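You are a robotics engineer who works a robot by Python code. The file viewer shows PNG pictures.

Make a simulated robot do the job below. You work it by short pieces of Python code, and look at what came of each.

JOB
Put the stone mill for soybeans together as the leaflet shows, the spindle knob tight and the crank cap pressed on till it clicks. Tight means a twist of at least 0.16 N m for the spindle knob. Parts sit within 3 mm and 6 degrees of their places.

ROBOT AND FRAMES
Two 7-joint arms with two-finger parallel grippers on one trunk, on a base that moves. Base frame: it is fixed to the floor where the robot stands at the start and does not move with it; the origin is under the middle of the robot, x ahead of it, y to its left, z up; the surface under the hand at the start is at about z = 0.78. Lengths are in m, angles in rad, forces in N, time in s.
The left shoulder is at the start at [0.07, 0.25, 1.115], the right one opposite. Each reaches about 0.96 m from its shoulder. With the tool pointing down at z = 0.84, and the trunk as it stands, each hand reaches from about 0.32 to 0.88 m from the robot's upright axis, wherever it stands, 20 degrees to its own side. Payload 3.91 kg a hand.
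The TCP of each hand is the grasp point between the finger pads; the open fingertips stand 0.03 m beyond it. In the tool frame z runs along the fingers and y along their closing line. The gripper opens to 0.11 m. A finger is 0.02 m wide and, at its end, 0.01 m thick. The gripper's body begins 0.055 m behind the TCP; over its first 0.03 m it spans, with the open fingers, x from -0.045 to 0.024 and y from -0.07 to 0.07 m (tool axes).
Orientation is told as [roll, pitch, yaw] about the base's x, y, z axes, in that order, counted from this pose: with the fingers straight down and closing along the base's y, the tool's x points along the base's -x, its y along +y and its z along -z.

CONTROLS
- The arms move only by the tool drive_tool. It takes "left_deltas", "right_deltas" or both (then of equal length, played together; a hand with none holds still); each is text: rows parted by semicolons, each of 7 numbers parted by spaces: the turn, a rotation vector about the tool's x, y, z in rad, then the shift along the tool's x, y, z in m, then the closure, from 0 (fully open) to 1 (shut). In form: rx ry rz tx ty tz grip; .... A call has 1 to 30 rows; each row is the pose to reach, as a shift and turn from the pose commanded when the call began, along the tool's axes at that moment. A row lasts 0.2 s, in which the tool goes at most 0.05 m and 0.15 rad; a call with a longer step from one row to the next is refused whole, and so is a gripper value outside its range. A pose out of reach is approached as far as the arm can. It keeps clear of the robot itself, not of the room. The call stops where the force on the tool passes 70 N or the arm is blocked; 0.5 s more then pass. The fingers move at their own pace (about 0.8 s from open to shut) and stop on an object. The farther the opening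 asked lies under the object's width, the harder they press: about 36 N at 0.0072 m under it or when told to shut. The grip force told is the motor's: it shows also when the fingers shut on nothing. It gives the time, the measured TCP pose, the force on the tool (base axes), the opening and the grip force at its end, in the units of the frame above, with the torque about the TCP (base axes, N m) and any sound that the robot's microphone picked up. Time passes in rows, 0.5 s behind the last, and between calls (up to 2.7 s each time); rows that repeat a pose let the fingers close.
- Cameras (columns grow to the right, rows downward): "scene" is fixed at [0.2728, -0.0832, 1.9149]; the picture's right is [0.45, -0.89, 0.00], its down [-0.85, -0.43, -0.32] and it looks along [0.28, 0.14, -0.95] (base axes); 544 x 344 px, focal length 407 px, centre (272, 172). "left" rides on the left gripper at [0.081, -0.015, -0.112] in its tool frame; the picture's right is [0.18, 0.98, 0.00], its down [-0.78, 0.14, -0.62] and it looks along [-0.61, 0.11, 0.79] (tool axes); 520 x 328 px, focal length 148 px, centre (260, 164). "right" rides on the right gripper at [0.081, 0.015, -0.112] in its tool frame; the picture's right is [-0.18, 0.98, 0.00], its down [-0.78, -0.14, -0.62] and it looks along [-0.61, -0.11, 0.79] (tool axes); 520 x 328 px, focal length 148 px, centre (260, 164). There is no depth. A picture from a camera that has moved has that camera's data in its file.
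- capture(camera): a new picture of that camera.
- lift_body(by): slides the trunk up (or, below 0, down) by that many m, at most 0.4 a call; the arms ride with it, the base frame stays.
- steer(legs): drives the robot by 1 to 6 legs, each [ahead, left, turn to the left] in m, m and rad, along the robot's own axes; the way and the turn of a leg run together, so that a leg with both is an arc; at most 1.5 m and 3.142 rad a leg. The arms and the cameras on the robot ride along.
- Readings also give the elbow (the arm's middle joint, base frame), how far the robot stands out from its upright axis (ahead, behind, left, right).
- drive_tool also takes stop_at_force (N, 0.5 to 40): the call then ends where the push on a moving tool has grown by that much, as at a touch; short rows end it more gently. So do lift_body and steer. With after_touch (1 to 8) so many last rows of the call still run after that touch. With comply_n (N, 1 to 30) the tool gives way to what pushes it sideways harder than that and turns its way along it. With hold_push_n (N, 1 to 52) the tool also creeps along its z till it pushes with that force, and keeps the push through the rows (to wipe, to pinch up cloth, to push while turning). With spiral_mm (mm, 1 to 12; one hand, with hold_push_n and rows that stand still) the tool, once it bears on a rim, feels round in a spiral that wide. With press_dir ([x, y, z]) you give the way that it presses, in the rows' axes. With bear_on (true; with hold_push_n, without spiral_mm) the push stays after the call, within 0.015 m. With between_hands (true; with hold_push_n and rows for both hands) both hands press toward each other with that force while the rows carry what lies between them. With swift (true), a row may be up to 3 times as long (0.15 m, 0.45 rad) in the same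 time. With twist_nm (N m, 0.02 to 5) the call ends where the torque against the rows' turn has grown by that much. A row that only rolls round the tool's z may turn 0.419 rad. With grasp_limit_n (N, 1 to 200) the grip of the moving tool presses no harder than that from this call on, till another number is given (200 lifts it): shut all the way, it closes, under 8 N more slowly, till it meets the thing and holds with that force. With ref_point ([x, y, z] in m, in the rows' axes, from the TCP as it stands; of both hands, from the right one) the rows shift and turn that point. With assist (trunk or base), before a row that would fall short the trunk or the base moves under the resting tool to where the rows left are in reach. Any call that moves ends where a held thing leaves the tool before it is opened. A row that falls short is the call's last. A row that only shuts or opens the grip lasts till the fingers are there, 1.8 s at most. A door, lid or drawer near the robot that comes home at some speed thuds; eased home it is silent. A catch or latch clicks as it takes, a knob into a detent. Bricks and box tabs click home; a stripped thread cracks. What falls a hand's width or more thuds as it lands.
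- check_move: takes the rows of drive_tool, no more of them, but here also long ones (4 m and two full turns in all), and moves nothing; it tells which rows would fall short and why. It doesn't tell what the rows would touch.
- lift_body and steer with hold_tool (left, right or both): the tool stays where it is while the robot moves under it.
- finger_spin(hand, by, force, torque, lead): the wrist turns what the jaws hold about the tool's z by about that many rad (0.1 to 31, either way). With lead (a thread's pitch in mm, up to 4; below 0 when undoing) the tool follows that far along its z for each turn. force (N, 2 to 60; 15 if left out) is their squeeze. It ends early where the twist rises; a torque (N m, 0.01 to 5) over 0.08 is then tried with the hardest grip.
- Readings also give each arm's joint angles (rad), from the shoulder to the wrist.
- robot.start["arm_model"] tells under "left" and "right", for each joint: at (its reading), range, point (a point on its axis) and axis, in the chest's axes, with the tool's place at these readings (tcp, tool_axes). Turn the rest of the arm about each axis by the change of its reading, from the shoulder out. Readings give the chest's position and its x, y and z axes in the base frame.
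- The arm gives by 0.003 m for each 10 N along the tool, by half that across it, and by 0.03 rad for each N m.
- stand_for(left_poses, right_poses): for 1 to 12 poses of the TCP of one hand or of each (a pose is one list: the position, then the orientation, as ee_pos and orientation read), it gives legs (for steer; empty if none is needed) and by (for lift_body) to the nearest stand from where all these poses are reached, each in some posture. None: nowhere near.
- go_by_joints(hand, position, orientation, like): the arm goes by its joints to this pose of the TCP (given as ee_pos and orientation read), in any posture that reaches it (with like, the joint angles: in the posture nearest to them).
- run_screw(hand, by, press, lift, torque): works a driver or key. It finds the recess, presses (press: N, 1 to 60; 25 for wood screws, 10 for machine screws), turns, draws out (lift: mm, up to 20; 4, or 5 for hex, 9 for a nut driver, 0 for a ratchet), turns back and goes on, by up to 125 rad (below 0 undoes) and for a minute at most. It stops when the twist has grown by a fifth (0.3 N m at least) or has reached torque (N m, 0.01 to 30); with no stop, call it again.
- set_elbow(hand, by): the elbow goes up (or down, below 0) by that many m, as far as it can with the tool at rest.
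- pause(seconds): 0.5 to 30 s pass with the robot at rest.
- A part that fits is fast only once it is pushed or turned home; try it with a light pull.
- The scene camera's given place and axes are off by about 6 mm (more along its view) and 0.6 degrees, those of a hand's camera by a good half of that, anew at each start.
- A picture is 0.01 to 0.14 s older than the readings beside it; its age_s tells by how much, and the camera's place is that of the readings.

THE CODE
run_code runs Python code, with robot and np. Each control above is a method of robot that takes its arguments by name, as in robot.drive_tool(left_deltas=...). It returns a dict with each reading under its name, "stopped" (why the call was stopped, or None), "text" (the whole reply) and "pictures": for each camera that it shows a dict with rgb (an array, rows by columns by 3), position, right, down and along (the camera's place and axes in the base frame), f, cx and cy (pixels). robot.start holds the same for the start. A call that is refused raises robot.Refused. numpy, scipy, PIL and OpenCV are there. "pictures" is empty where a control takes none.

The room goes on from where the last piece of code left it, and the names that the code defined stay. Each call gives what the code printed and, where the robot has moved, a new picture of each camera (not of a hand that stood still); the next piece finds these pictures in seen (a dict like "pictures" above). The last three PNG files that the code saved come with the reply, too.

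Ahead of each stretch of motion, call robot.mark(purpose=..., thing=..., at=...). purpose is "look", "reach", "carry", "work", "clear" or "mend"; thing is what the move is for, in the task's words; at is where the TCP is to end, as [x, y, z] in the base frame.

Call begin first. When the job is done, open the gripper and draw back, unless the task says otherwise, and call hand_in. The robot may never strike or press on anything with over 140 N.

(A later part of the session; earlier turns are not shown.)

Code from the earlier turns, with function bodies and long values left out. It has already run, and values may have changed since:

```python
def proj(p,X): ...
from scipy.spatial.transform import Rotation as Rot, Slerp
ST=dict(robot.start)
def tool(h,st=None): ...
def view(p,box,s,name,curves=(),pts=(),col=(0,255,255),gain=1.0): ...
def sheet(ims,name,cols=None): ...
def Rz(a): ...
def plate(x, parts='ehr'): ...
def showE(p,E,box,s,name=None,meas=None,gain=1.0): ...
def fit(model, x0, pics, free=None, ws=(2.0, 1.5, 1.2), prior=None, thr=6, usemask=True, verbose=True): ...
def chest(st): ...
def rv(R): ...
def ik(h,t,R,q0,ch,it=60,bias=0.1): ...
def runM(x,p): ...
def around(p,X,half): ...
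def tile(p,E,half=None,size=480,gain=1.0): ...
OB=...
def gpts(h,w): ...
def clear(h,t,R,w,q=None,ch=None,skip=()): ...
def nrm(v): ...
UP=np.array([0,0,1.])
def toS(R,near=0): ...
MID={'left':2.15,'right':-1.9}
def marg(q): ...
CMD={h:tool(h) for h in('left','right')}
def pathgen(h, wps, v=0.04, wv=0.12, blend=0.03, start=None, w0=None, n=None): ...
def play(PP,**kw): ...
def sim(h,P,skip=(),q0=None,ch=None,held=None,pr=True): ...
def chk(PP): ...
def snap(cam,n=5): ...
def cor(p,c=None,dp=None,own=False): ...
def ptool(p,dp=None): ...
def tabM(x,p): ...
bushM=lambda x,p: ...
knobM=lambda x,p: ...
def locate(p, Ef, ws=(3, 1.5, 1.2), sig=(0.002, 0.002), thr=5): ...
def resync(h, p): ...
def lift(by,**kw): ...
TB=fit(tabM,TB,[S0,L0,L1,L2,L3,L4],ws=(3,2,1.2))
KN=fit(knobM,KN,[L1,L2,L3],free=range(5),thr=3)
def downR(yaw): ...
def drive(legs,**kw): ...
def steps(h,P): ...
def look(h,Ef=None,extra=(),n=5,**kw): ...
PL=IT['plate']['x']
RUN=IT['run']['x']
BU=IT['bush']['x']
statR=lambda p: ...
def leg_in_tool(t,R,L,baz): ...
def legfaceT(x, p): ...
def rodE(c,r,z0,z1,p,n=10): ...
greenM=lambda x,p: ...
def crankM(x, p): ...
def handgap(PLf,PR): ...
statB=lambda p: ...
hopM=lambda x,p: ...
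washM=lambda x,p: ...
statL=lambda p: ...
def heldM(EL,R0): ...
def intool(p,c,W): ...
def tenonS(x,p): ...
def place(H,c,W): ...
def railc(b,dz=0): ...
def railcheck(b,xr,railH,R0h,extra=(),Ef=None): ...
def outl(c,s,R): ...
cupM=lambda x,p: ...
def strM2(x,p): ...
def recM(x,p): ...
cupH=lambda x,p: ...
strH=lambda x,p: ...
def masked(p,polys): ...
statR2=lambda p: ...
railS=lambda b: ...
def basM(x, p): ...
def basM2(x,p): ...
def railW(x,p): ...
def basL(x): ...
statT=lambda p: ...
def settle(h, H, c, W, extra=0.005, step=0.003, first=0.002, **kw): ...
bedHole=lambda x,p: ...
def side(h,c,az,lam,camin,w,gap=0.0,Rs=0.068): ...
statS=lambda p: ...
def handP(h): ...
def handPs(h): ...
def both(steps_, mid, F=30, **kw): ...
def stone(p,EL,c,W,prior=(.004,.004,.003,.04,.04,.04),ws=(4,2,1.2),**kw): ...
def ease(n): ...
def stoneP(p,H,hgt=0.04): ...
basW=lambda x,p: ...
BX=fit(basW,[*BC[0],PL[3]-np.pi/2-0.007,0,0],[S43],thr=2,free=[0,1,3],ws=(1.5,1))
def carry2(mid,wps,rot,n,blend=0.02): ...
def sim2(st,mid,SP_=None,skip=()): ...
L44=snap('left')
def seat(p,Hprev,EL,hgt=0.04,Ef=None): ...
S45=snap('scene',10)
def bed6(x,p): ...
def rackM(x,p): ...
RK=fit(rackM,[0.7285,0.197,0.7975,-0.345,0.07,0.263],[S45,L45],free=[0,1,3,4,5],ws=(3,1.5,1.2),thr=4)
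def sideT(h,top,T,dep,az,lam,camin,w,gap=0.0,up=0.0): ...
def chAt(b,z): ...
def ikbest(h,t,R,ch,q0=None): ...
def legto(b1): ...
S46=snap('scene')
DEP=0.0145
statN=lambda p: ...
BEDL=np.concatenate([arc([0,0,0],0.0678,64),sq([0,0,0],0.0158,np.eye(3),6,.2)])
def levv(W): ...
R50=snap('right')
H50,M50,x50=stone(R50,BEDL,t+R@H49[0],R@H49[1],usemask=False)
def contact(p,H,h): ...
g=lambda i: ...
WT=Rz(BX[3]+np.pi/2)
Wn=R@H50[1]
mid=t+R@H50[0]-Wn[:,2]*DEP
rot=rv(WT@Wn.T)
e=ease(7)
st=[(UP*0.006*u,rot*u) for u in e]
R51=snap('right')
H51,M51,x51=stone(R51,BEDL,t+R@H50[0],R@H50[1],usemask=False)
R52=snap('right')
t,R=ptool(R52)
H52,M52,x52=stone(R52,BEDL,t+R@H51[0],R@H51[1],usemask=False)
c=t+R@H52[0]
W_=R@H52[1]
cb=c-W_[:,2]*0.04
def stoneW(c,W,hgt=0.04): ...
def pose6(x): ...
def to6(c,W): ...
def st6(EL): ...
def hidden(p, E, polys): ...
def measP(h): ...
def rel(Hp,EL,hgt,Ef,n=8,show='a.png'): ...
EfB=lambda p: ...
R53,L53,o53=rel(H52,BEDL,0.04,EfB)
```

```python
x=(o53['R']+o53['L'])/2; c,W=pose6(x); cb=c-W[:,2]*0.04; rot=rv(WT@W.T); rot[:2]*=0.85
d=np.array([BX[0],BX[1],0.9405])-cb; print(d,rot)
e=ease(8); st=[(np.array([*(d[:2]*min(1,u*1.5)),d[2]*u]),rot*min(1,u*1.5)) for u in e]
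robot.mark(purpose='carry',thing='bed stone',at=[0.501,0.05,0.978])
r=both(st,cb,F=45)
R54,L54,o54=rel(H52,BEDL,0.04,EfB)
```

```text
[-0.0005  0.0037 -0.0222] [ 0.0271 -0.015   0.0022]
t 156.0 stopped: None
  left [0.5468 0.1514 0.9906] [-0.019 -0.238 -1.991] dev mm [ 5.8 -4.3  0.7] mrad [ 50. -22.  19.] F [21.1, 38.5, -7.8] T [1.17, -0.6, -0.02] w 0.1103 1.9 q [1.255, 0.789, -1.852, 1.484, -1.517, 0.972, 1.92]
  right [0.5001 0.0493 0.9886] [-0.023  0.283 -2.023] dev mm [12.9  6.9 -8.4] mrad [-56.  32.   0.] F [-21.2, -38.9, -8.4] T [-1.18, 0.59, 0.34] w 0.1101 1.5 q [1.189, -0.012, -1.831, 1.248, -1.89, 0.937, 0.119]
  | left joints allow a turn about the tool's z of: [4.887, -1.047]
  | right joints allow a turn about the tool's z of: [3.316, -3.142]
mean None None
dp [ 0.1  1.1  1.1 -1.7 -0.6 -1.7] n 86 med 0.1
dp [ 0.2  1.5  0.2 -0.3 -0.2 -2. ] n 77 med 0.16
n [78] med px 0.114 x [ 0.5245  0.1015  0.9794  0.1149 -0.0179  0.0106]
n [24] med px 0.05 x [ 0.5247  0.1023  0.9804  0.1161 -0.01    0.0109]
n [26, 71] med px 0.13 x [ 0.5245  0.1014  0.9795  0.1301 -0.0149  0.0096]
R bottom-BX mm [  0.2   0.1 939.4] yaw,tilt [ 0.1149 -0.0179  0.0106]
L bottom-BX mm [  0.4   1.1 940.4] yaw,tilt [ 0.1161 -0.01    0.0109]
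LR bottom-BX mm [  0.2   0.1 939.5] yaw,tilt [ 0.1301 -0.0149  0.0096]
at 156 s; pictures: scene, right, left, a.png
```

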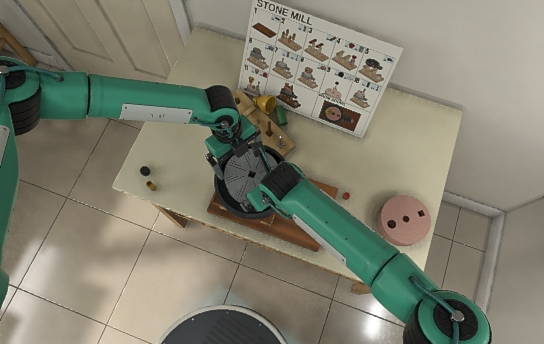

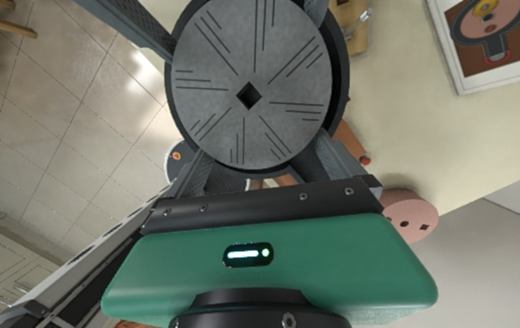

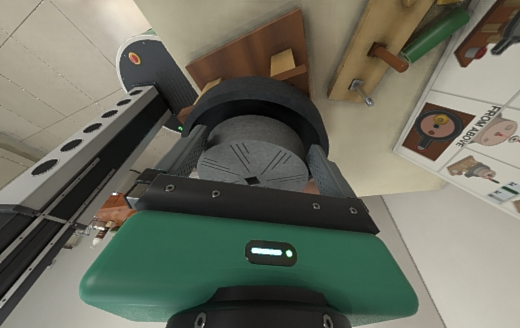

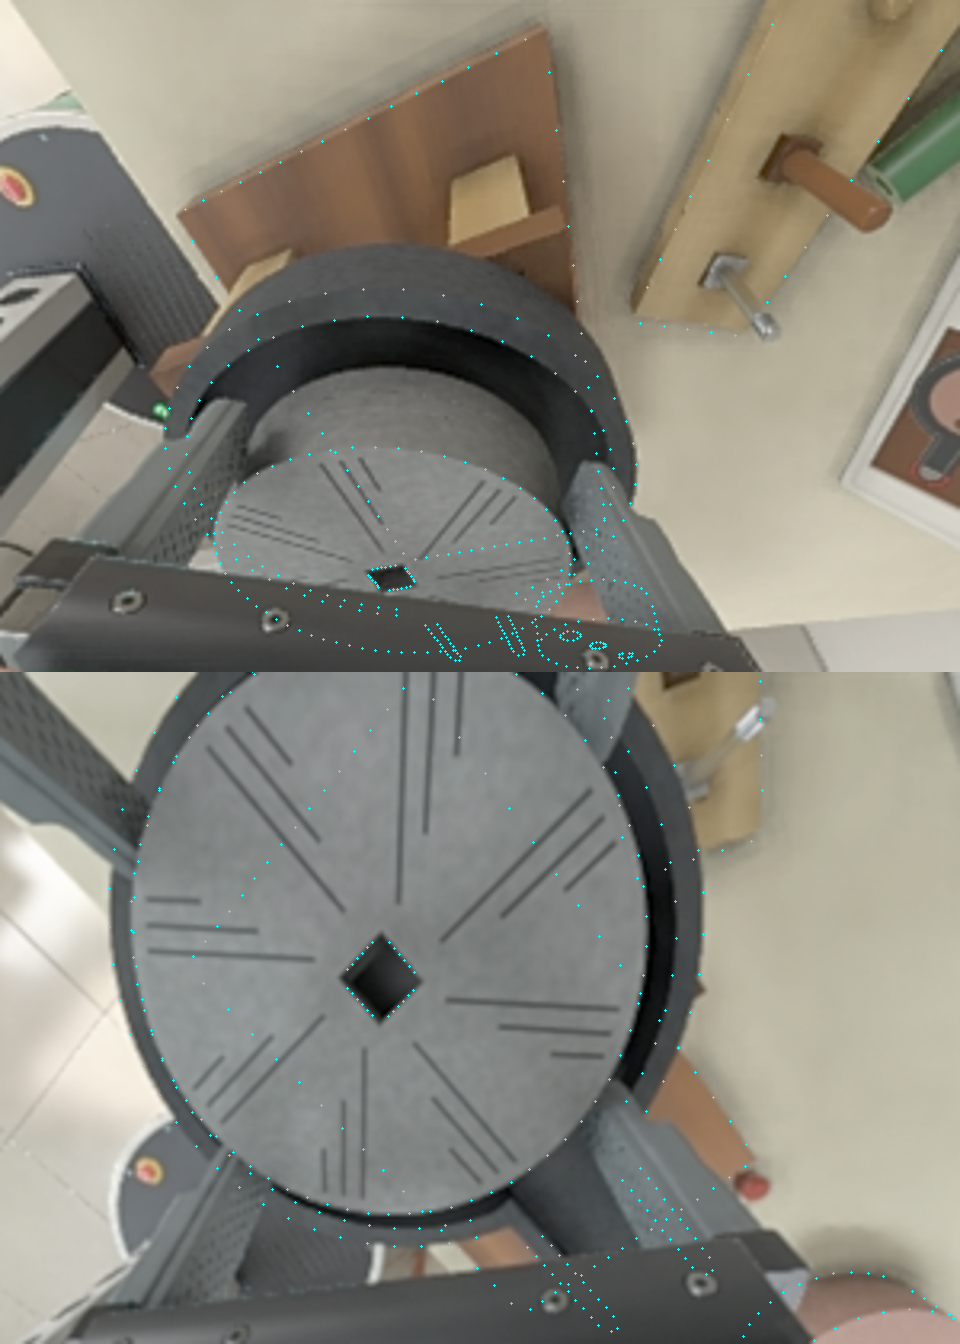

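```python
r=lift(-0.0155,stop_at_force=11)
R55,L55,o55=rel(H52,BEDL,0.04,EfB)
```

```text
t 157.4 stopped: None
  left [0.5451 0.151  0.9775] [-0.013 -0.238 -1.992] dev mm [ 4.1 -4.7  3.1] mrad [ 48. -27.  20.] F [22.7, 39.8, 0.1] T [1.14, -0.62, 0.18] w 0.1103 2.8 q [1.255, 0.789, -1.85, 1.482, -1.517, 0.97, 1.918]
  right [0.4986 0.0491 0.9768] [-0.018  0.288 -2.021] dev mm [11.4  6.7 -4.7] mrad [-54.  26.   1.] F [-21.8, -38.4, -0.6] T [-1.09, 0.39, 0.0] w 0.1101 1.0 q [1.185, -0.01, -1.833, 1.248, -1.897, 0.929, 0.12]
[-0.059, -0.0399, 1.4473]
dp [ 1.2  1.1  1.2 -3.5  0.6 -2.6] n 92 med 0.08
dp [ 0.2  1.9  0.3  0.3 -0.3 -3.3] n 81 med 0.21
n [78] med px 0.113 x [ 0.5242  0.1011  0.9673  0.119  -0.0055  0.0049]
n [26] med px 0.05 x [ 0.5244  0.1017  0.9674  0.1168  0.0019 -0.0028]
n [25, 71] med px 0.12 x [ 0.5242  0.1011  0.9673  0.1189 -0.0078  0.0046]
R bottom-BX mm [  0.1   0.1 927.3] yaw,tilt [ 0.119  -0.0055  0.0049]
L bottom-BX mm [  0.6   1.1 927.4] yaw,tilt [ 0.1168  0.0019 -0.0028]
LR bottom-BX mm [  0.1   0.  927.3] yaw,tilt [ 0.1189 -0.0078  0.0046]
at 157 s; pictures: scene, right, left, a.png
```

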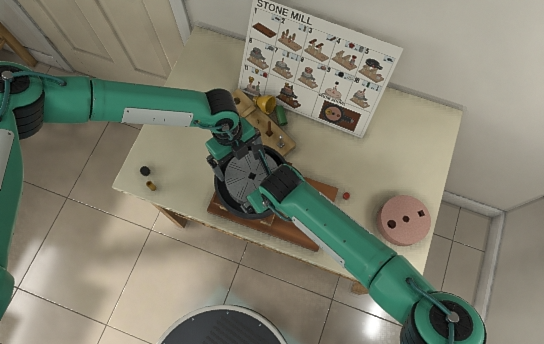

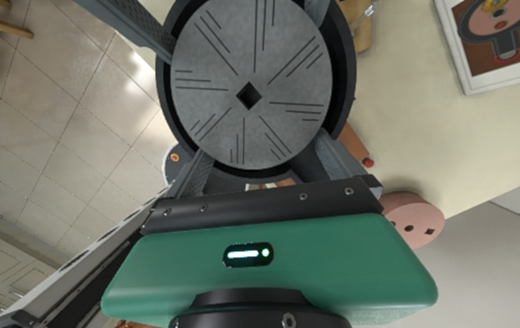

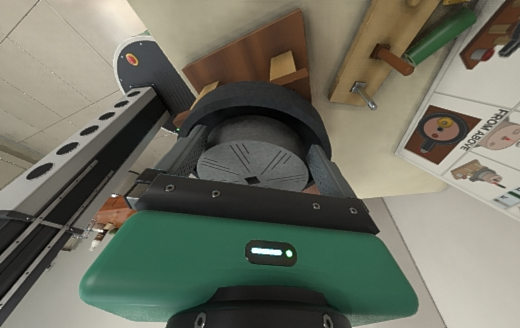

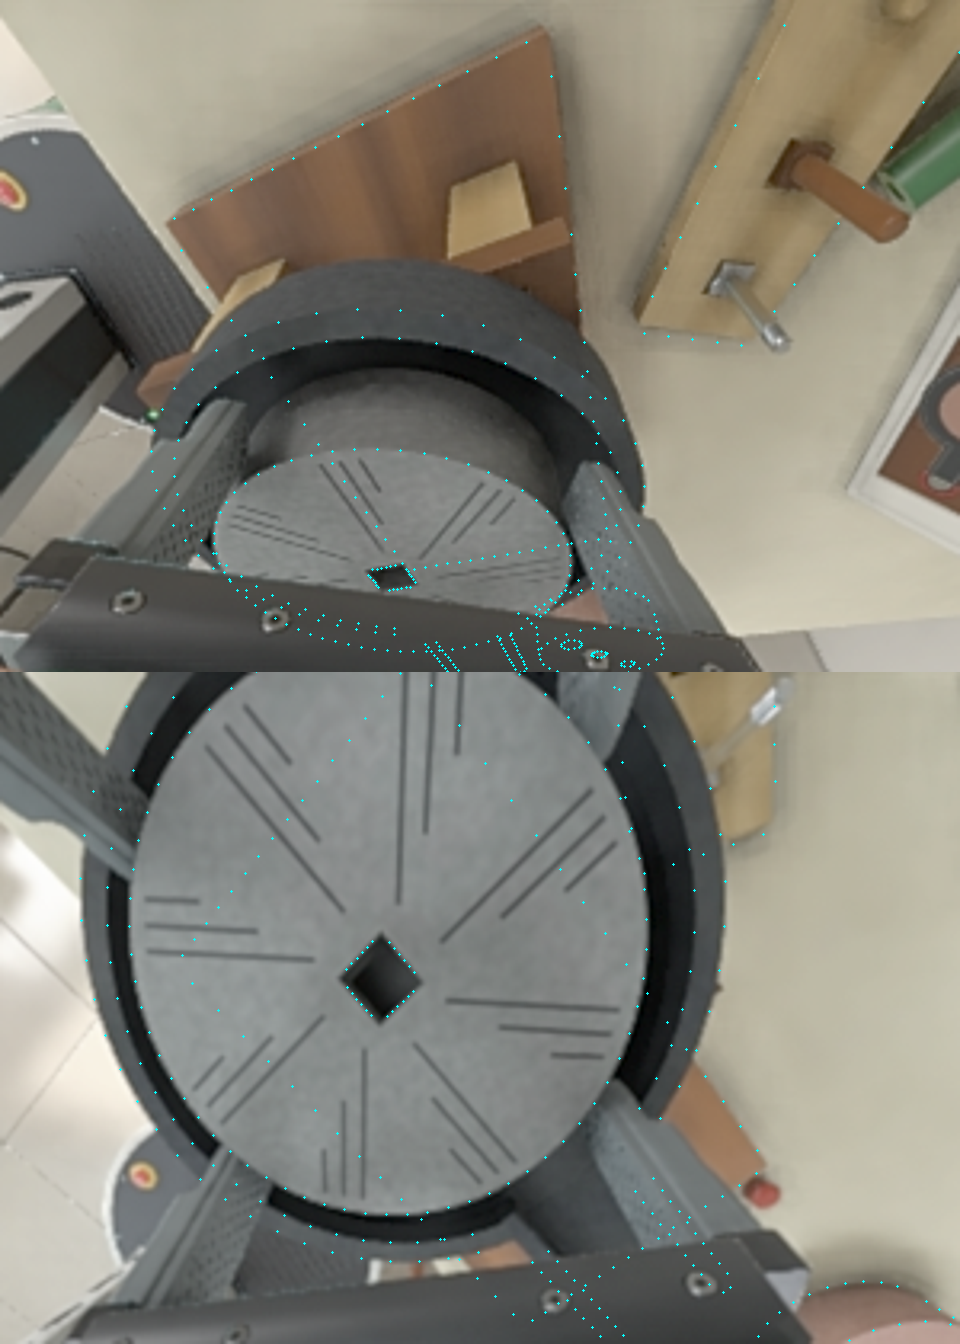

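```python
BS=np.array([0.5241,0.1011,0.9674,0.1185,0,0])
OB['bed']=('c',BS[:2].copy(),0.068,0.927,0.9675)
OB['runner']=('c',RUN[:2].copy(),0.068,0.78,0.8285)
OB['desk']=('b',np.array([0.14,-0.345,0])+Rz(0.115)@[-0.55,-0.3,0.36],Rz(0.115),np.array([1.1,0.6,0.72]))
OB['mspin']=('c',BS[:2].copy(),0.009,0.96,1.04)
b=np.array(ST['robot x, y, heading']); RT=np.array([RUN[0],RUN[1],0.8282])
for bb in (b,b+[0.1,0.02,0],b+[0.12,0.02,-0.2]):
 for z in (1.18,1.25):
  print('base',bb,z)
  for az in (1.2,1.6,2.0,2.4):
    for lam,cin in (((0.25,0.28),(0,1)),((0.28,0.25),(1,0))):
        ch=chAt(bb,z); out=[]
        G_={h:sideT(h,RT,np.eye(3),0.02,az,l,ci,0.11) for h,l,ci in zip(('left','right'),lam,cin)}
        for h in G_:
            q,e=ikbest(h,*G_[h],ch); out.append((round(float(e),3),float(marg(q)),round(float(q[3]),2),round(float(q[6]),2),clear(h,*G_[h],0.11,q,ch,skip=('table','runner'))['arm']))
        print('  ',az,cin,*out[0],'|',*out[1])
```

```text
base [-0.0672 -0.0413 -0.13  ] 1.18
   1.2 (0, 1) 0.007 0.04 0.12 1.77 (0.0708, 'spout') | 0.0 0.88 1.18 -0.81 (0.2756, 'cup')
   1.2 (1, 0) 0.007 0.03 0.09 -1.41 (0.069, 'spout') | 0.0 0.66 1.17 2.34 (0.2714, 'cup')
   1.6 (0, 1) 0.0 0.27 0.65 2.48 (0.0558, 'mspin') | 0.0 0.77 0.94 -1.35 (0.2877, 'cap')
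   1.6 (1, 0) 0.0 0.29 0.68 -0.66 (0.0477, 'mspin') | 0.0 0.77 0.95 1.81 (0.284, 'cap')
   2.0 (0, 1) 0.0 0.09 0.87 2.91 (0.0141, 'rim15') | 0.0 0.59 0.63 -1.87 (0.2829, 'cap')
   2.0 (1, 0) 0.0 0.35 0.9 -0.04 (0.0412, 'mspin') | 0.0 0.63 0.66 1.3 (0.2793, 'cap')
   2.4 (0, 1) 0.0 0.3 0.94 -2.65 (0.0631, 'mspin') | 0.004 0.04 0.08 -2.49 (0.262, 'cup')
   2.4 (1, 0) 0.0 0.33 0.98 0.52 (0.0551, 'mspin') | 0.0 0.12 0.16 0.7 (0.2662, 'cup')
base [-0.0672 -0.0413 -0.13  ] 1.25
   1.2 (0, 1) 0.043 0.05 0.13 1.75 (0.0838, 'spout') | 0.0 0.89 1.07 -0.88 (0.2756, 'cup')
   1.2 (1, 0) 0.048 0.06 0.12 -1.41 (0.0804, 'spout') | 0.0 0.72 1.06 2.28 (0.2713, 'cup')
   1.6 (0, 1) 0.0 0.18 0.43 2.35 (0.0736, 'spout') | 0.0 0.76 0.8 -1.44 (0.2875, 'cap')
   1.6 (1, 0) 0.0 0.2 0.47 -0.79 (0.0688, 'spout') | 0.0 0.78 0.81 1.73 (0.2838, 'cap')
   2.0 (0, 1) 0.0 0.11 0.72 2.9 (0.0452, 'spout') | 0.0 0.35 0.39 -2.01 (0.2829, 'cap')
   2.0 (1, 0) 0.0 0.3 0.76 -0.12 (0.0664, 'spout') | 0.0 0.41 0.45 1.18 (0.2793, 'cap')
   2.4 (0, 1) 0.0 0.25 0.81 -2.7 (0.0821, 'spout') | 0.037 0.1 0.13 -2.47 (0.2691, 'cap')
   2.4 (1, 0) 0.0 0.28 0.85 0.46 (0.075, 'spout') | 0.018 0.08 0.11 0.67 (0.2665, 'cap')
base [ 0.0328 -0.0213 -0.13  ] 1.18
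   1.2 (0, 1) 0.0 0.31 0.9 2.28 (0.0056, 'mspin') | 0.0 0.89 1.57 -0.65 (0.2762, 'cup')
   1.2 (1, 0) 0.0 0.32 0.91 -0.87 (-0.0021, 'mspin') | 0.0 0.49 1.57 2.52 (0.2721, 'cup')
   1.6 (0, 1) 0.0 0.14 1.11 2.86 (-0.0064, 'mspin') | 0.0 0.83 1.4 -1.16 (0.2885, 'cap')
   1.6 (1, 0) 0.0 0.4 1.13 -0.28 (-0.0016, 'mspin') | 0.0 0.83 1.41 2.01 (0.2848, 'cap')
   2.0 (0, 1) 0.0 0.16 1.23 -2.84 (0.0151, 'mspin') | 0.0 0.72 1.23 -1.62 (0.2834, 'cap')
   2.0 (1, 0) 0.0 0.4 1.25 0.31 (0.0006, 'mspin') | 0.0 0.73 1.25 1.55 (0.2799, 'cap')
   2.4 (0, 1) 0.0 0.32 1.26 -2.32 (0.0252, 'mspin') | 0.0 0.61 1.08 -2.04 (0.2708, 'cap')
   2.4 (1, 0) 0.0 0.35 1.29 0.83 (0.0044, 'mspin') | 0.0 0.63 1.11 1.13 (0.2679, 'cap')
base [ 0.0328 -0.0213 -0.13  ] 1.25
   1.2 (0, 1) 0.0 0.26 0.76 2.2 (0.0286, 'mspin') | 0.0 0.89 1.48 -0.69 (0.276, 'cup')
   1.2 (1, 0) 0.0 0.27 0.77 -0.96 (0.0247, 'mspin') | 0.0 0.53 1.48 2.48 (0.2719, 'cup')
   1.6 (0, 1) 0.0 0.21 0.99 2.8 (0.0109, 'mspin') | 0.0 0.89 1.3 -1.22 (0.2882, 'cap')
   1.6 (1, 0) 0.0 0.36 1.01 -0.34 (0.0167, 'mspin') | 0.0 0.87 1.31 1.95 (0.2846, 'cap')
   2.0 (0, 1) 0.0 0.12 1.12 -2.88 (0.0408, 'mspin') | 0.0 0.78 1.12 -1.68 (0.2832, 'cap')
   2.0 (1, 0) 0.0 0.37 1.15 0.26 (0.0197, 'mspin') | 0.0 0.79 1.14 1.49 (0.2797, 'cap')
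   2.4 (0, 1) 0.0 0.29 1.16 -2.35 (0.0453, 'mspin') | 0.0 0.67 0.96 -2.1 (0.2706, 'cap')
   2.4 (1, 0) 0.0 0.32 1.18 0.8 (0.0263, 'mspin') | 0.0 0.69 0.99 1.07 (0.2678, 'cap')
base [ 0.0528 -0.0213 -0.33  ] 1.18
   1.2 (0, 1) 0.0 0.48 1.26 2.52 (0.0424, 'mspin') | 0.0 0.86 1.46 -0.7 (0.276, 'cup')
   1.2 (1, 0) 0.0 0.65 1.26 -0.63 (0.0373, 'mspin') | 0.0 0.54 1.45 2.46 (0.2718, 'cup')
   1.6 (0, 1) 0.0 0.14 1.41 2.86 (-0.0692, 'bed') | 0.0 0.81 1.27 -1.22 (0.2882, 'cap')
   1.6 (1, 0) 0.0 0.69 1.43 -0.05 (0.037, 'mspin') | 0.0 0.81 1.28 1.95 (0.2845, 'cap')
   2.0 (0, 1) 0.0 0.39 1.5 -2.61 (0.0508, 'mspin') | 0.0 0.68 1.07 -1.69 (0.2832, 'cap')
   2.0 (1, 0) 0.0 0.67 1.52 0.53 (0.0322, 'mspin') | 0.0 0.7 1.09 1.48 (0.2797, 'cap')
   2.4 (0, 1) 0.0 0.58 1.52 -2.1 (0.0546, 'mspin') | 0.0 0.56 0.89 -2.12 (0.2706, 'cap')
   2.4 (1, 0) 0.0 0.61 1.54 1.04 (0.0274, 'mspin') | 0.0 0.6 0.93 1.05 (0.2677, 'cap')
base [ 0.0528 -0.0213 -0.33  ] 1.25
   1.2 (0, 1) 0.0 0.54 1.15 2.47 (0.0483, 'mspin') | 0.0 0.86 1.36 -0.75 (0.2758, 'cup')
   1.2 (1, 0) 0.0 0.62 1.16 -0.69 (0.0482, 'mspin') | 0.0 0.59 1.36 2.41 (0.2716, 'cup')
   1.6 (0, 1) 0.0 0.18 1.31 2.82 (-0.0475, 'mspin') | 0.0 0.85 1.17 -1.28 (0.288, 'cap')
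   1.6 (1, 0) 0.0 0.66 1.33 -0.09 (0.0447, 'mspin') | 0.0 0.84 1.18 1.89 (0.2843, 'cap')
   2.0 (0, 1) 0.0 0.38 1.41 -2.62 (0.0706, 'mspin') | 0.0 0.72 0.95 -1.76 (0.283, 'cap')
   2.0 (1, 0) 0.0 0.65 1.43 0.5 (0.0433, 'mspin') | 0.0 0.73 0.98 1.41 (0.2795, 'cap')
   2.4 (0, 1) 0.0 0.55 1.43 -2.11 (0.0672, 'mspin') | 0.0 0.58 0.75 -2.2 (0.2705, 'cap')
   2.4 (1, 0) 0.0 0.59 1.45 1.01 (0.0374, 'mspin') | 0.0 0.59 0.79 0.98 (0.2676, 'cap')
at 157 s; pictures: none, as the robot has not moved
```

```python
for p in (L53,L54,L55,R53,R55): masked(p,[stoneW(*pose6(BS))] if p['cam']=='right' else [])
pics=[L53,L55,R53,S46,S45]
SP2=fit(crankM,[0.6945,0.1015,0.8643,0.0037,0.8006,0.0155,-0.343,0,0],[L53,L54,L55,R53,S45],free=[0,1,2,6,7,8],ws=(3,1.5,1.2),thr=4)
CR2=fit(crankM,[0.7105,0.149,0.8729,0.0046,0.8039,0.0155,-0.343,0,0],[L53,L54,L55,S45],free=[0,1,2,6,7,8],ws=(3,1.5,1.2),thr=4)
sheet([tile(p,crankM(x,p),size=400,gain=1.3) for x in(SP2,CR2) for p in (L53,L55,R53,S45)],'a.png',4)
sheet([view(cor(p),around(p,[0.6945,0.1015,0.83],26),11,None,gain=1.3) for p in (L44,L55,R53)] if 'dp' in L44 else [],'b.png')
```

```text
n [41, 41, 41, 42, 36] med px 0.369 x [ 0.6963  0.1039  0.8638  0.0037  0.8006  0.0155 -0.3484  0.0009 -0.0003]
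n [33, 35, 35, 38] med px 0.31 x [ 0.7093  0.1535  0.8713  0.0046  0.8039  0.0155 -0.3548  0.0735 -0.05  ]
at 157 s; pictures: a.png, b.png
```

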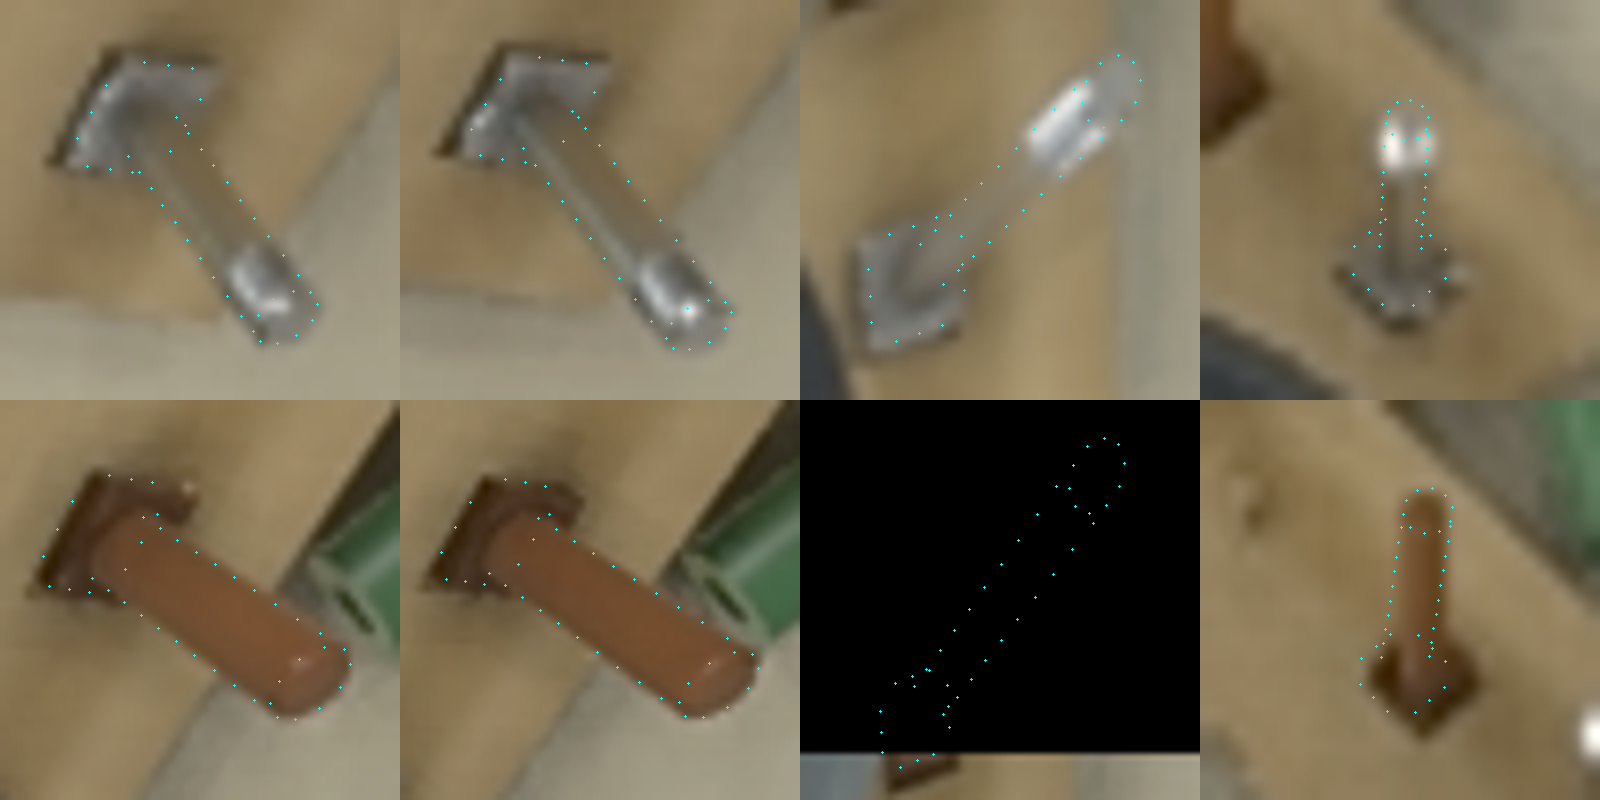

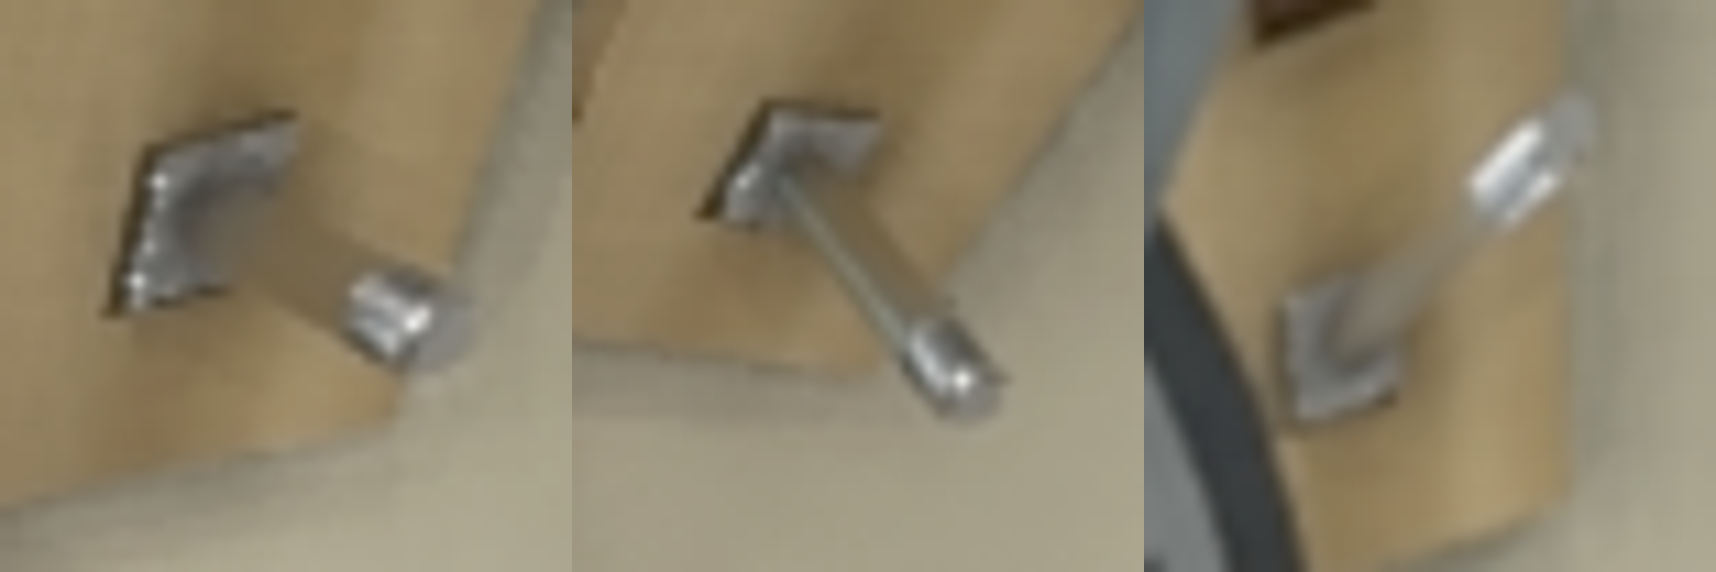

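```python
OB.pop('mspin',None)
OB['spindle']=('c',SP2[:2].copy(),0.005,0.78,0.866); OB['crank']=('c',np.array([0.712,0.152]),0.008,0.78,0.875)
ax=tool('left')[0]-tool('right')[0]; ax[2]=0; ax=nrm(ax); DZ=-0.197
CMD['left']=(tool('left')[0]-ax*0.008,CMD['left'][1]); CMD['right']=(tool('right')[0]+ax*0.008,CMD['right'][1])
P0={}
for h,sg,dz in(('left',1,0),('right',-1,-0.0025)):
    t,R=CMD[h]; P0[h]=[(t+sg*ax*a+UP*b,R,0.11) for a,b in((0.004,dz*.5),(0.009,dz),(0.016,dz+0.003),(0.022,0.016))]
YS=SP2[6]+np.pi+0.45
TSP=np.array([SP2[0],SP2[1],0.849])
n=16
b=np.array(ST['robot x, y, heading']); Cst=np.array([0.17,-0.01,-0.55])
def atB(t,R,b1,b0):
    D=Rz(b0[2]-b1[2]); return np.array([*b0[:2],0])+D@(t-[*b1[:2],0]),D@R
RT=np.array([RUN[0],RUN[1],0.8282]); AZR=1.37
tw,Rw=atB(*sideT('right',RT,np.eye(3),0.02,AZR,0.31,0,0.11,gap=0.012,up=0.075),Cst,b); print(tw,toS(Rw,MID['right']-2))
PP={'left':P0['left']+pathgen('left',[(P0['left'][-1][0]+[0.015,0.01,0.06],None,0.11),(TSP+UP*(0.057-DZ),downR(YS),0.036)],start=P0['left'][-1][:2],w0=0.11,n=n,blend=0.04),
    'right':P0['right']+pathgen('right',[(P0['right'][-1][0]+[-0.015,-0.03,0.06],None,0.11),(tw-UP*DZ,toS(Rw,-4.4),0.11)],start=P0['right'][-1][:2],w0=0.11,n=n,blend=0.04)}
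for h in PP: qs=sim(h,PP[h][2:]); print(steps(h,PP[h]),np.round(qs[-1],2))
print(handgap(PP['left'],PP['right']))
```

```text
[ 0.501  -0.1874  0.9087] [ 0.3026  0.0674 -4.4932]
left rows 18 ikerr 0.000 margin 0.67 {'fing': (-0.0, 'bed', 0), 'body': (0.0658, 'bed', 0), 'arm': (0.1487, 'bed', 0)}
(np.float64(0.0278), np.float64(0.083)) [ 1.39  0.5  -1.66  1.07 -1.63  1.34  0.82]
right rows 18 ikerr 0.000 margin 0.43 {'fing': (0.0001, 'rim19', 0), 'body': (0.0637, 'bed', 0), 'arm': (0.1466, 'bed', 0)}
(np.float64(0.0454), np.float64(0.184)) [ 1.2   0.54 -1.47  1.6  -1.64  1.29  2.23]
0.026
at 157 s; pictures: none, as the robot has not moved
```

```python
for h,sg,dz in(('left',1,0),('right',-1,-0.002)):
    t,R=CMD[h]; P0[h]=[(t+sg*ax*a+UP*b_,R,0.11) for a,b_ in((0.004,dz*.5),(0.009,dz),(0.0135,0.005),(0.019,0.02))]
n=12; sw=toS(Rw,-4.4)
PP={'left':P0['left']+pathgen('left',[(P0['left'][-1][0]+[0.015,0.01,0.06],None,0.11),(TSP+UP*(0.057-DZ),downR(YS),0.036)],start=P0['left'][-1][:2],w0=0.11,n=n,blend=0.04),
    'right':P0['right']+pathgen('right',[(P0['right'][-1][0]+[-0.015,-0.03,0.06],None,0.11),(tw-UP*DZ+[0,0,0.0],np.array([sw[0],sw[1],-3.1]),0.11)],start=P0['right'][-1][:2],w0=0.11,n=n,blend=0.04)}
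for h in PP: qs=sim(h,PP[h][2:]); print(steps(h,PP[h]),np.round(qs[-1],2))
print(handgap(PP['left'],PP['right'])); chk(PP)
ch=chest(ST); ch2=(ch[0]+UP*DZ,ch[1])
for h in PP:
    t,R,w=PP[h][-1]; q,e=ik(h,t+UP*DZ,R,sim(h,PP[h],pr=False)[-1],ch2); print(h,clear(h,t+UP*DZ,R,w,q,ch2))
if max(steps(h,PP[h])[0] for h in PP)<0.05 and max(steps(h,PP[h])[1] for h in PP)<0.15:
    robot.mark(purpose='clear',thing='bed stone',at=[float(v) for v in PP['left'][-1][0]])
    r=play(PP)
```

```text
left rows 14 ikerr 0.000 margin 0.67 {'fing': (-0.0016, 'bed', 0), 'body': (0.0669, 'bed', 0), 'arm': (0.1499, 'bed', 0)}
(np.float64(0.0379), np.float64(0.115)) [ 1.39  0.5  -1.67  1.07 -1.62  1.33  0.82]
right rows 14 ikerr 0.000 margin 0.43 {'fing': (0.0015, 'bed', 0), 'body': (0.0669, 'bed', 0), 'arm': (0.1501, 'bed', 0)}
(np.float64(0.041), np.float64(0.124)) [ 1.28  0.54 -1.58  1.6  -1.58  1.22  0.84]
0.026
check: every row is in reach
left {'fing': (0.0131, 'crank'), 'body': (0.0332, 'rim0'), 'arm': (0.1041, 'bed')}
right {'fing': (0.0368, 'cup'), 'body': (0.0807, 'spout'), 'arm': (0.1745, 'spout')}
t 162.1 stopped: None
  left [0.6917 0.093  1.1023] [ 0.002 -0.002 -3.045] dev mm [ -4.6 -10.9  -0.7] mrad [-2.  2. -5.] F [0.2, -0.7, 0.9] T [-0.03, -0.02, 0.01] w 0.0363 0.1 q [1.45, 0.499, -1.778, 1.121, -1.553, 1.283, 0.86]
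  right [ 0.5019 -0.1808  1.1085] [-0.309 -0.052 -3.093] dev mm [0.9 6.6 2.8] mrad [ 4. -2. -1.] F [-0.3, -0.8, -0.6] T [0.0, 0.0, 0.02] w 0.1102 0.0 q [1.326, 0.536, -1.63, 1.618, -1.555, 1.187, 0.869]
  | left joints allow a turn about the tool's z of: [3.84, -2.094]
  | right joints allow a turn about the tool's z of: [2.094, -3.84]
at 162 s; pictures: scene, right, left
```

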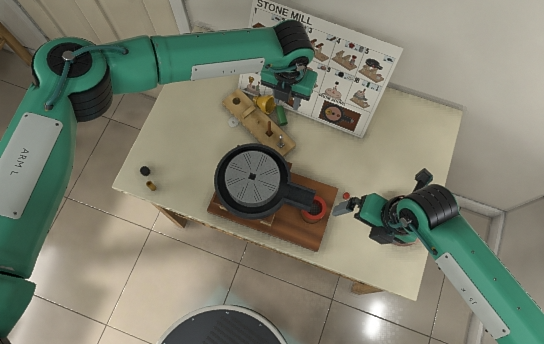

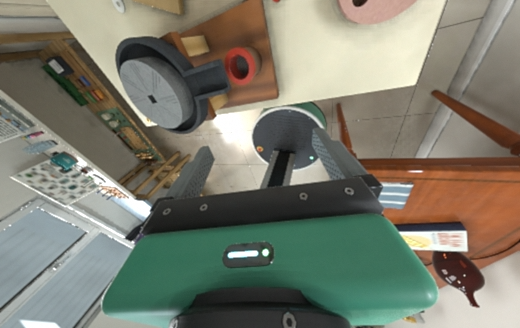

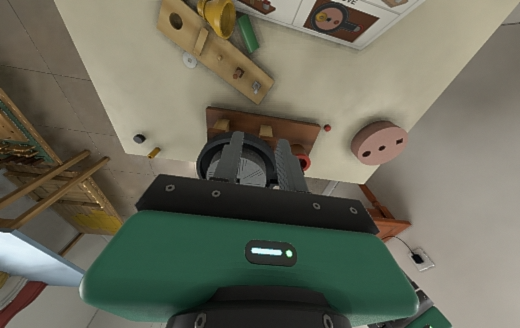

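```python
for h in CMD: CMD[h]=(tool(h)[0],CMD[h][1])
S56=snap('scene',8)
EfP=lambda p:np.concatenate([plate(PL),runM(RUN,p),rackM(RK,p),bushM(BU,p),knobM(KN,p),tabM(TB,p)])
R56=look('right',EfP,extra=[stoneW(BX[:3],np.eye(3))*[1,1,1]+0, np.array([[0.1*np.cos(a),0.1*np.sin(a),z] for a in np.linspace(0,6.28,30) for z in(0,-.035)])+BX[:3]],thr=4)
L56=look('left',EfP,extra=[np.array([[0.1*np.cos(a),0.1*np.sin(a),z] for a in np.linspace(0,6.28,30) for z in(0,-.035)])+BX[:3]],thr=4)
masked(R56,[]);masked(L56,[])
BS2=fit(st6(BEDL),BS,[S56,R56,L56],thr=4); xb=fit(basW,BX,[S56,R56],thr=4)
sheet([tile(p,np.concatenate([st6(BEDL)(BS2,p),basW(xb,p)]),size=560,gain=1.4) for p in(S56,R56,L56)],'a.png')
```

```text
dp [ 1.6  1.9  1.9 -4.   0.4  0.2] n 117 med 0.21
right vis-cmd [1.6 1.5 1.5] [ 0.1 -2.6 -1.8]
dp [ 0.1  0.5 -0.3  3.1  0.2 -0.6] n 269 med 0.14
left vis-cmd [ 0.9 -1.6 -0.4] [ 0.7  2.  -5.7]
n [87, 87, 15] med px 0.156 x [ 0.5233  0.0996  0.9672  0.1167 -0.005  -0.002 ]
n [132, 126] med px 0.126 x [ 0.5232  0.1004  0.9448 -1.4446 -0.0048 -0.0047]
at 162 s; pictures: a.png
```

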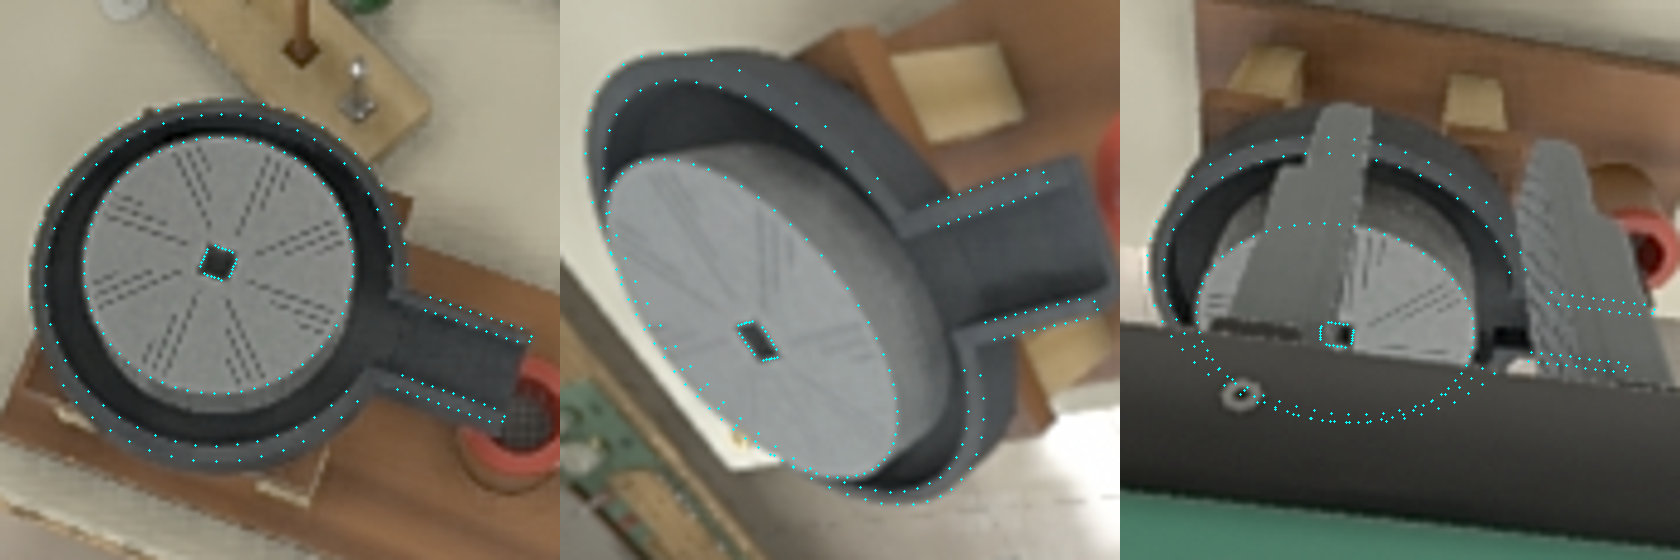

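```python
BS=np.array([0.5236,0.1003,0.9673,0.1185,0,0])
robot.mark(purpose='reach',thing='spindle',at=[float(v) for v in TSP])
r=lift(DZ)
millP=np.array([[0.1*np.cos(a),0.1*np.sin(a),z] for a in np.linspace(0,6.28,30) for z in(0.025,-.035)])+BX[:3]
EfP2=lambda p:np.concatenate([plate(PL),runM(RUN,p),rackM(RK,p),bushM(BU,p),knobM(KN,p)])
L57=look('left',EfP2,extra=[millP],thr=4)
masked(L57,[])
SP3=fit(crankM,SP2,[L57,L55,R53,S56],free=[0,1,2,6,7,8],ws=(3,1.5,1.2),thr=4)
showE(L57,np.concatenate([crankM(SP3,L57),rackM(RK,L57)]),(130,20,400,200),5,'a.png')
```

```text
t 165.1 stopped: None
  left [0.6904 0.0914 0.9061] [ 0.002 -0.002 -3.045] dev mm [-1.3 -1.6  0.8] mrad [-2.  2. -5.] F [-0.6, -1.2, 2.0] T [0.0, -0.03, -0.01] w 0.0363 0.2 q [1.463, 0.492, -1.806, 1.115, -1.531, 1.267, 0.859]
  right [ 0.5016 -0.1794  0.9122] [-0.309 -0.052 -3.093] dev mm [-0.3  1.4  0.7] mrad [ 4. -2. -1.] F [0.2, 0.0, -0.6] T [0.01, -0.02, 0.01] w 0.1102 0.2 q [1.332, 0.536, -1.639, 1.616, -1.55, 1.18, 0.867]
[-0.059, -0.0416, 1.2511]
dp [ 1.4  0.2 -0.9  1.6  2.3 -1.4] n 208 med 0.2
left vis-cmd [ 0.8 -2.4  0.3] [ 0.2  3.7 -6.2]
n [32, 40, 42, 33] med px 0.429 x [ 0.6959  0.1035  0.8632  0.0037  0.8006  0.0155 -0.3476  0.0126  0.0026]
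at 165 s; pictures: scene, right, left, a.png
```

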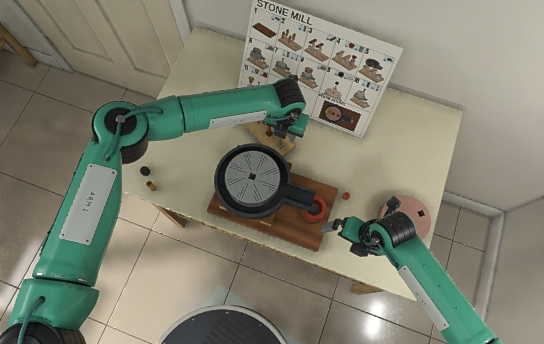

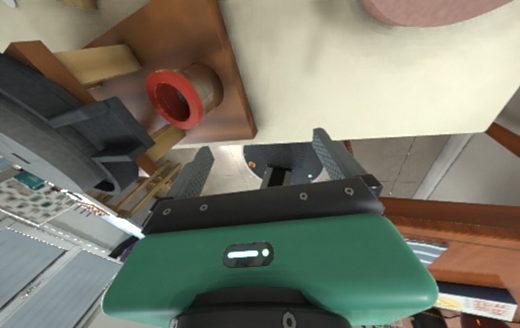

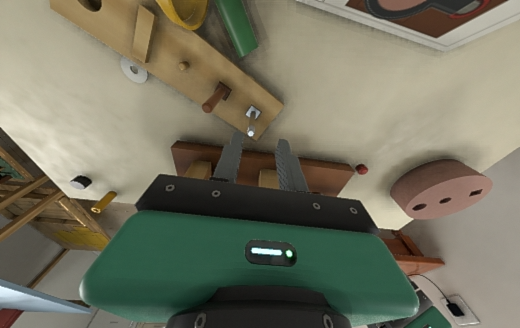

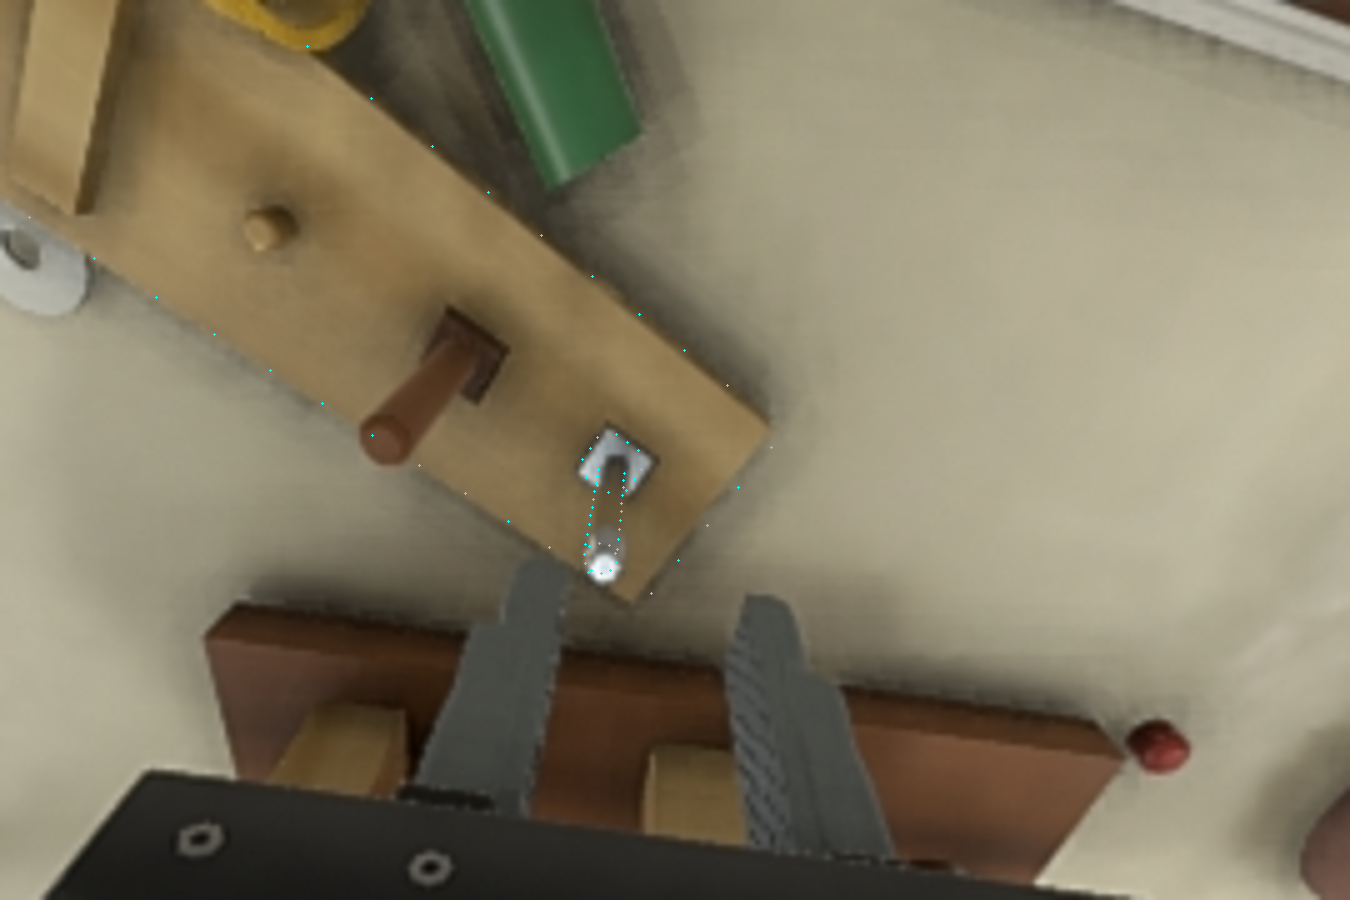

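```python
resync('left',L57); TSP=np.array([0.6962,0.1037,0.849]); Rs_=downR(YS)
P=pathgen('left',[(TSP+UP*0.04,Rs_,0.03),(TSP,Rs_,0.024)],n=6,blend=0.01); sim('left',P,skip=('spindle',))
r=play({'left':P})
L58=look('left',EfP2,extra=[millP],thr=4)
t,R=ptool(L58); print('spindle in tool',np.round(R.T@(np.array([*SP2[:2],0.849])-t)*1e3,1))
masked(L58,[]); showE(L58,np.concatenate([crankM(SP2,L58),rackM(RK,L58)]),(190,70,330,200),7,'a.png')
```

```text
resync [ 0.8 -2.4  0.3] [ 0.2  3.7 -6.2]
left rows 6 ikerr 0.000 margin 0.72 {'fing': (0.0115, 'crank', 2), 'body': (0.0277, 'rim0', 1), 'arm': (0.0591, 'bed', 5)}
t 166.9 stopped: None
  left [0.6942 0.1053 0.847 ] [-0.002  0.    -3.032] dev mm [-2.   1.6 -2. ] mrad [2. 0. 8.] F [0.7, -0.2, -0.7] T [0.02, 0.02, 0.0] w 0.0247 0.1 q [1.377, 0.466, -1.815, 1.023, -1.552, 1.194, 0.815]
  | left joints allow a turn about the tool's z of: [3.665, -2.094]
dp [ 1.2  0.1 -0.   1.   2.2 -1.7] n 172 med 0.23
left vis-cmd [-0.6 -0.  -1.6] [2.5 2.3 6.2]
spindle in tool [ 0.7 -0.1 -1.6]
at 167 s; pictures: scene, left, a.png
```

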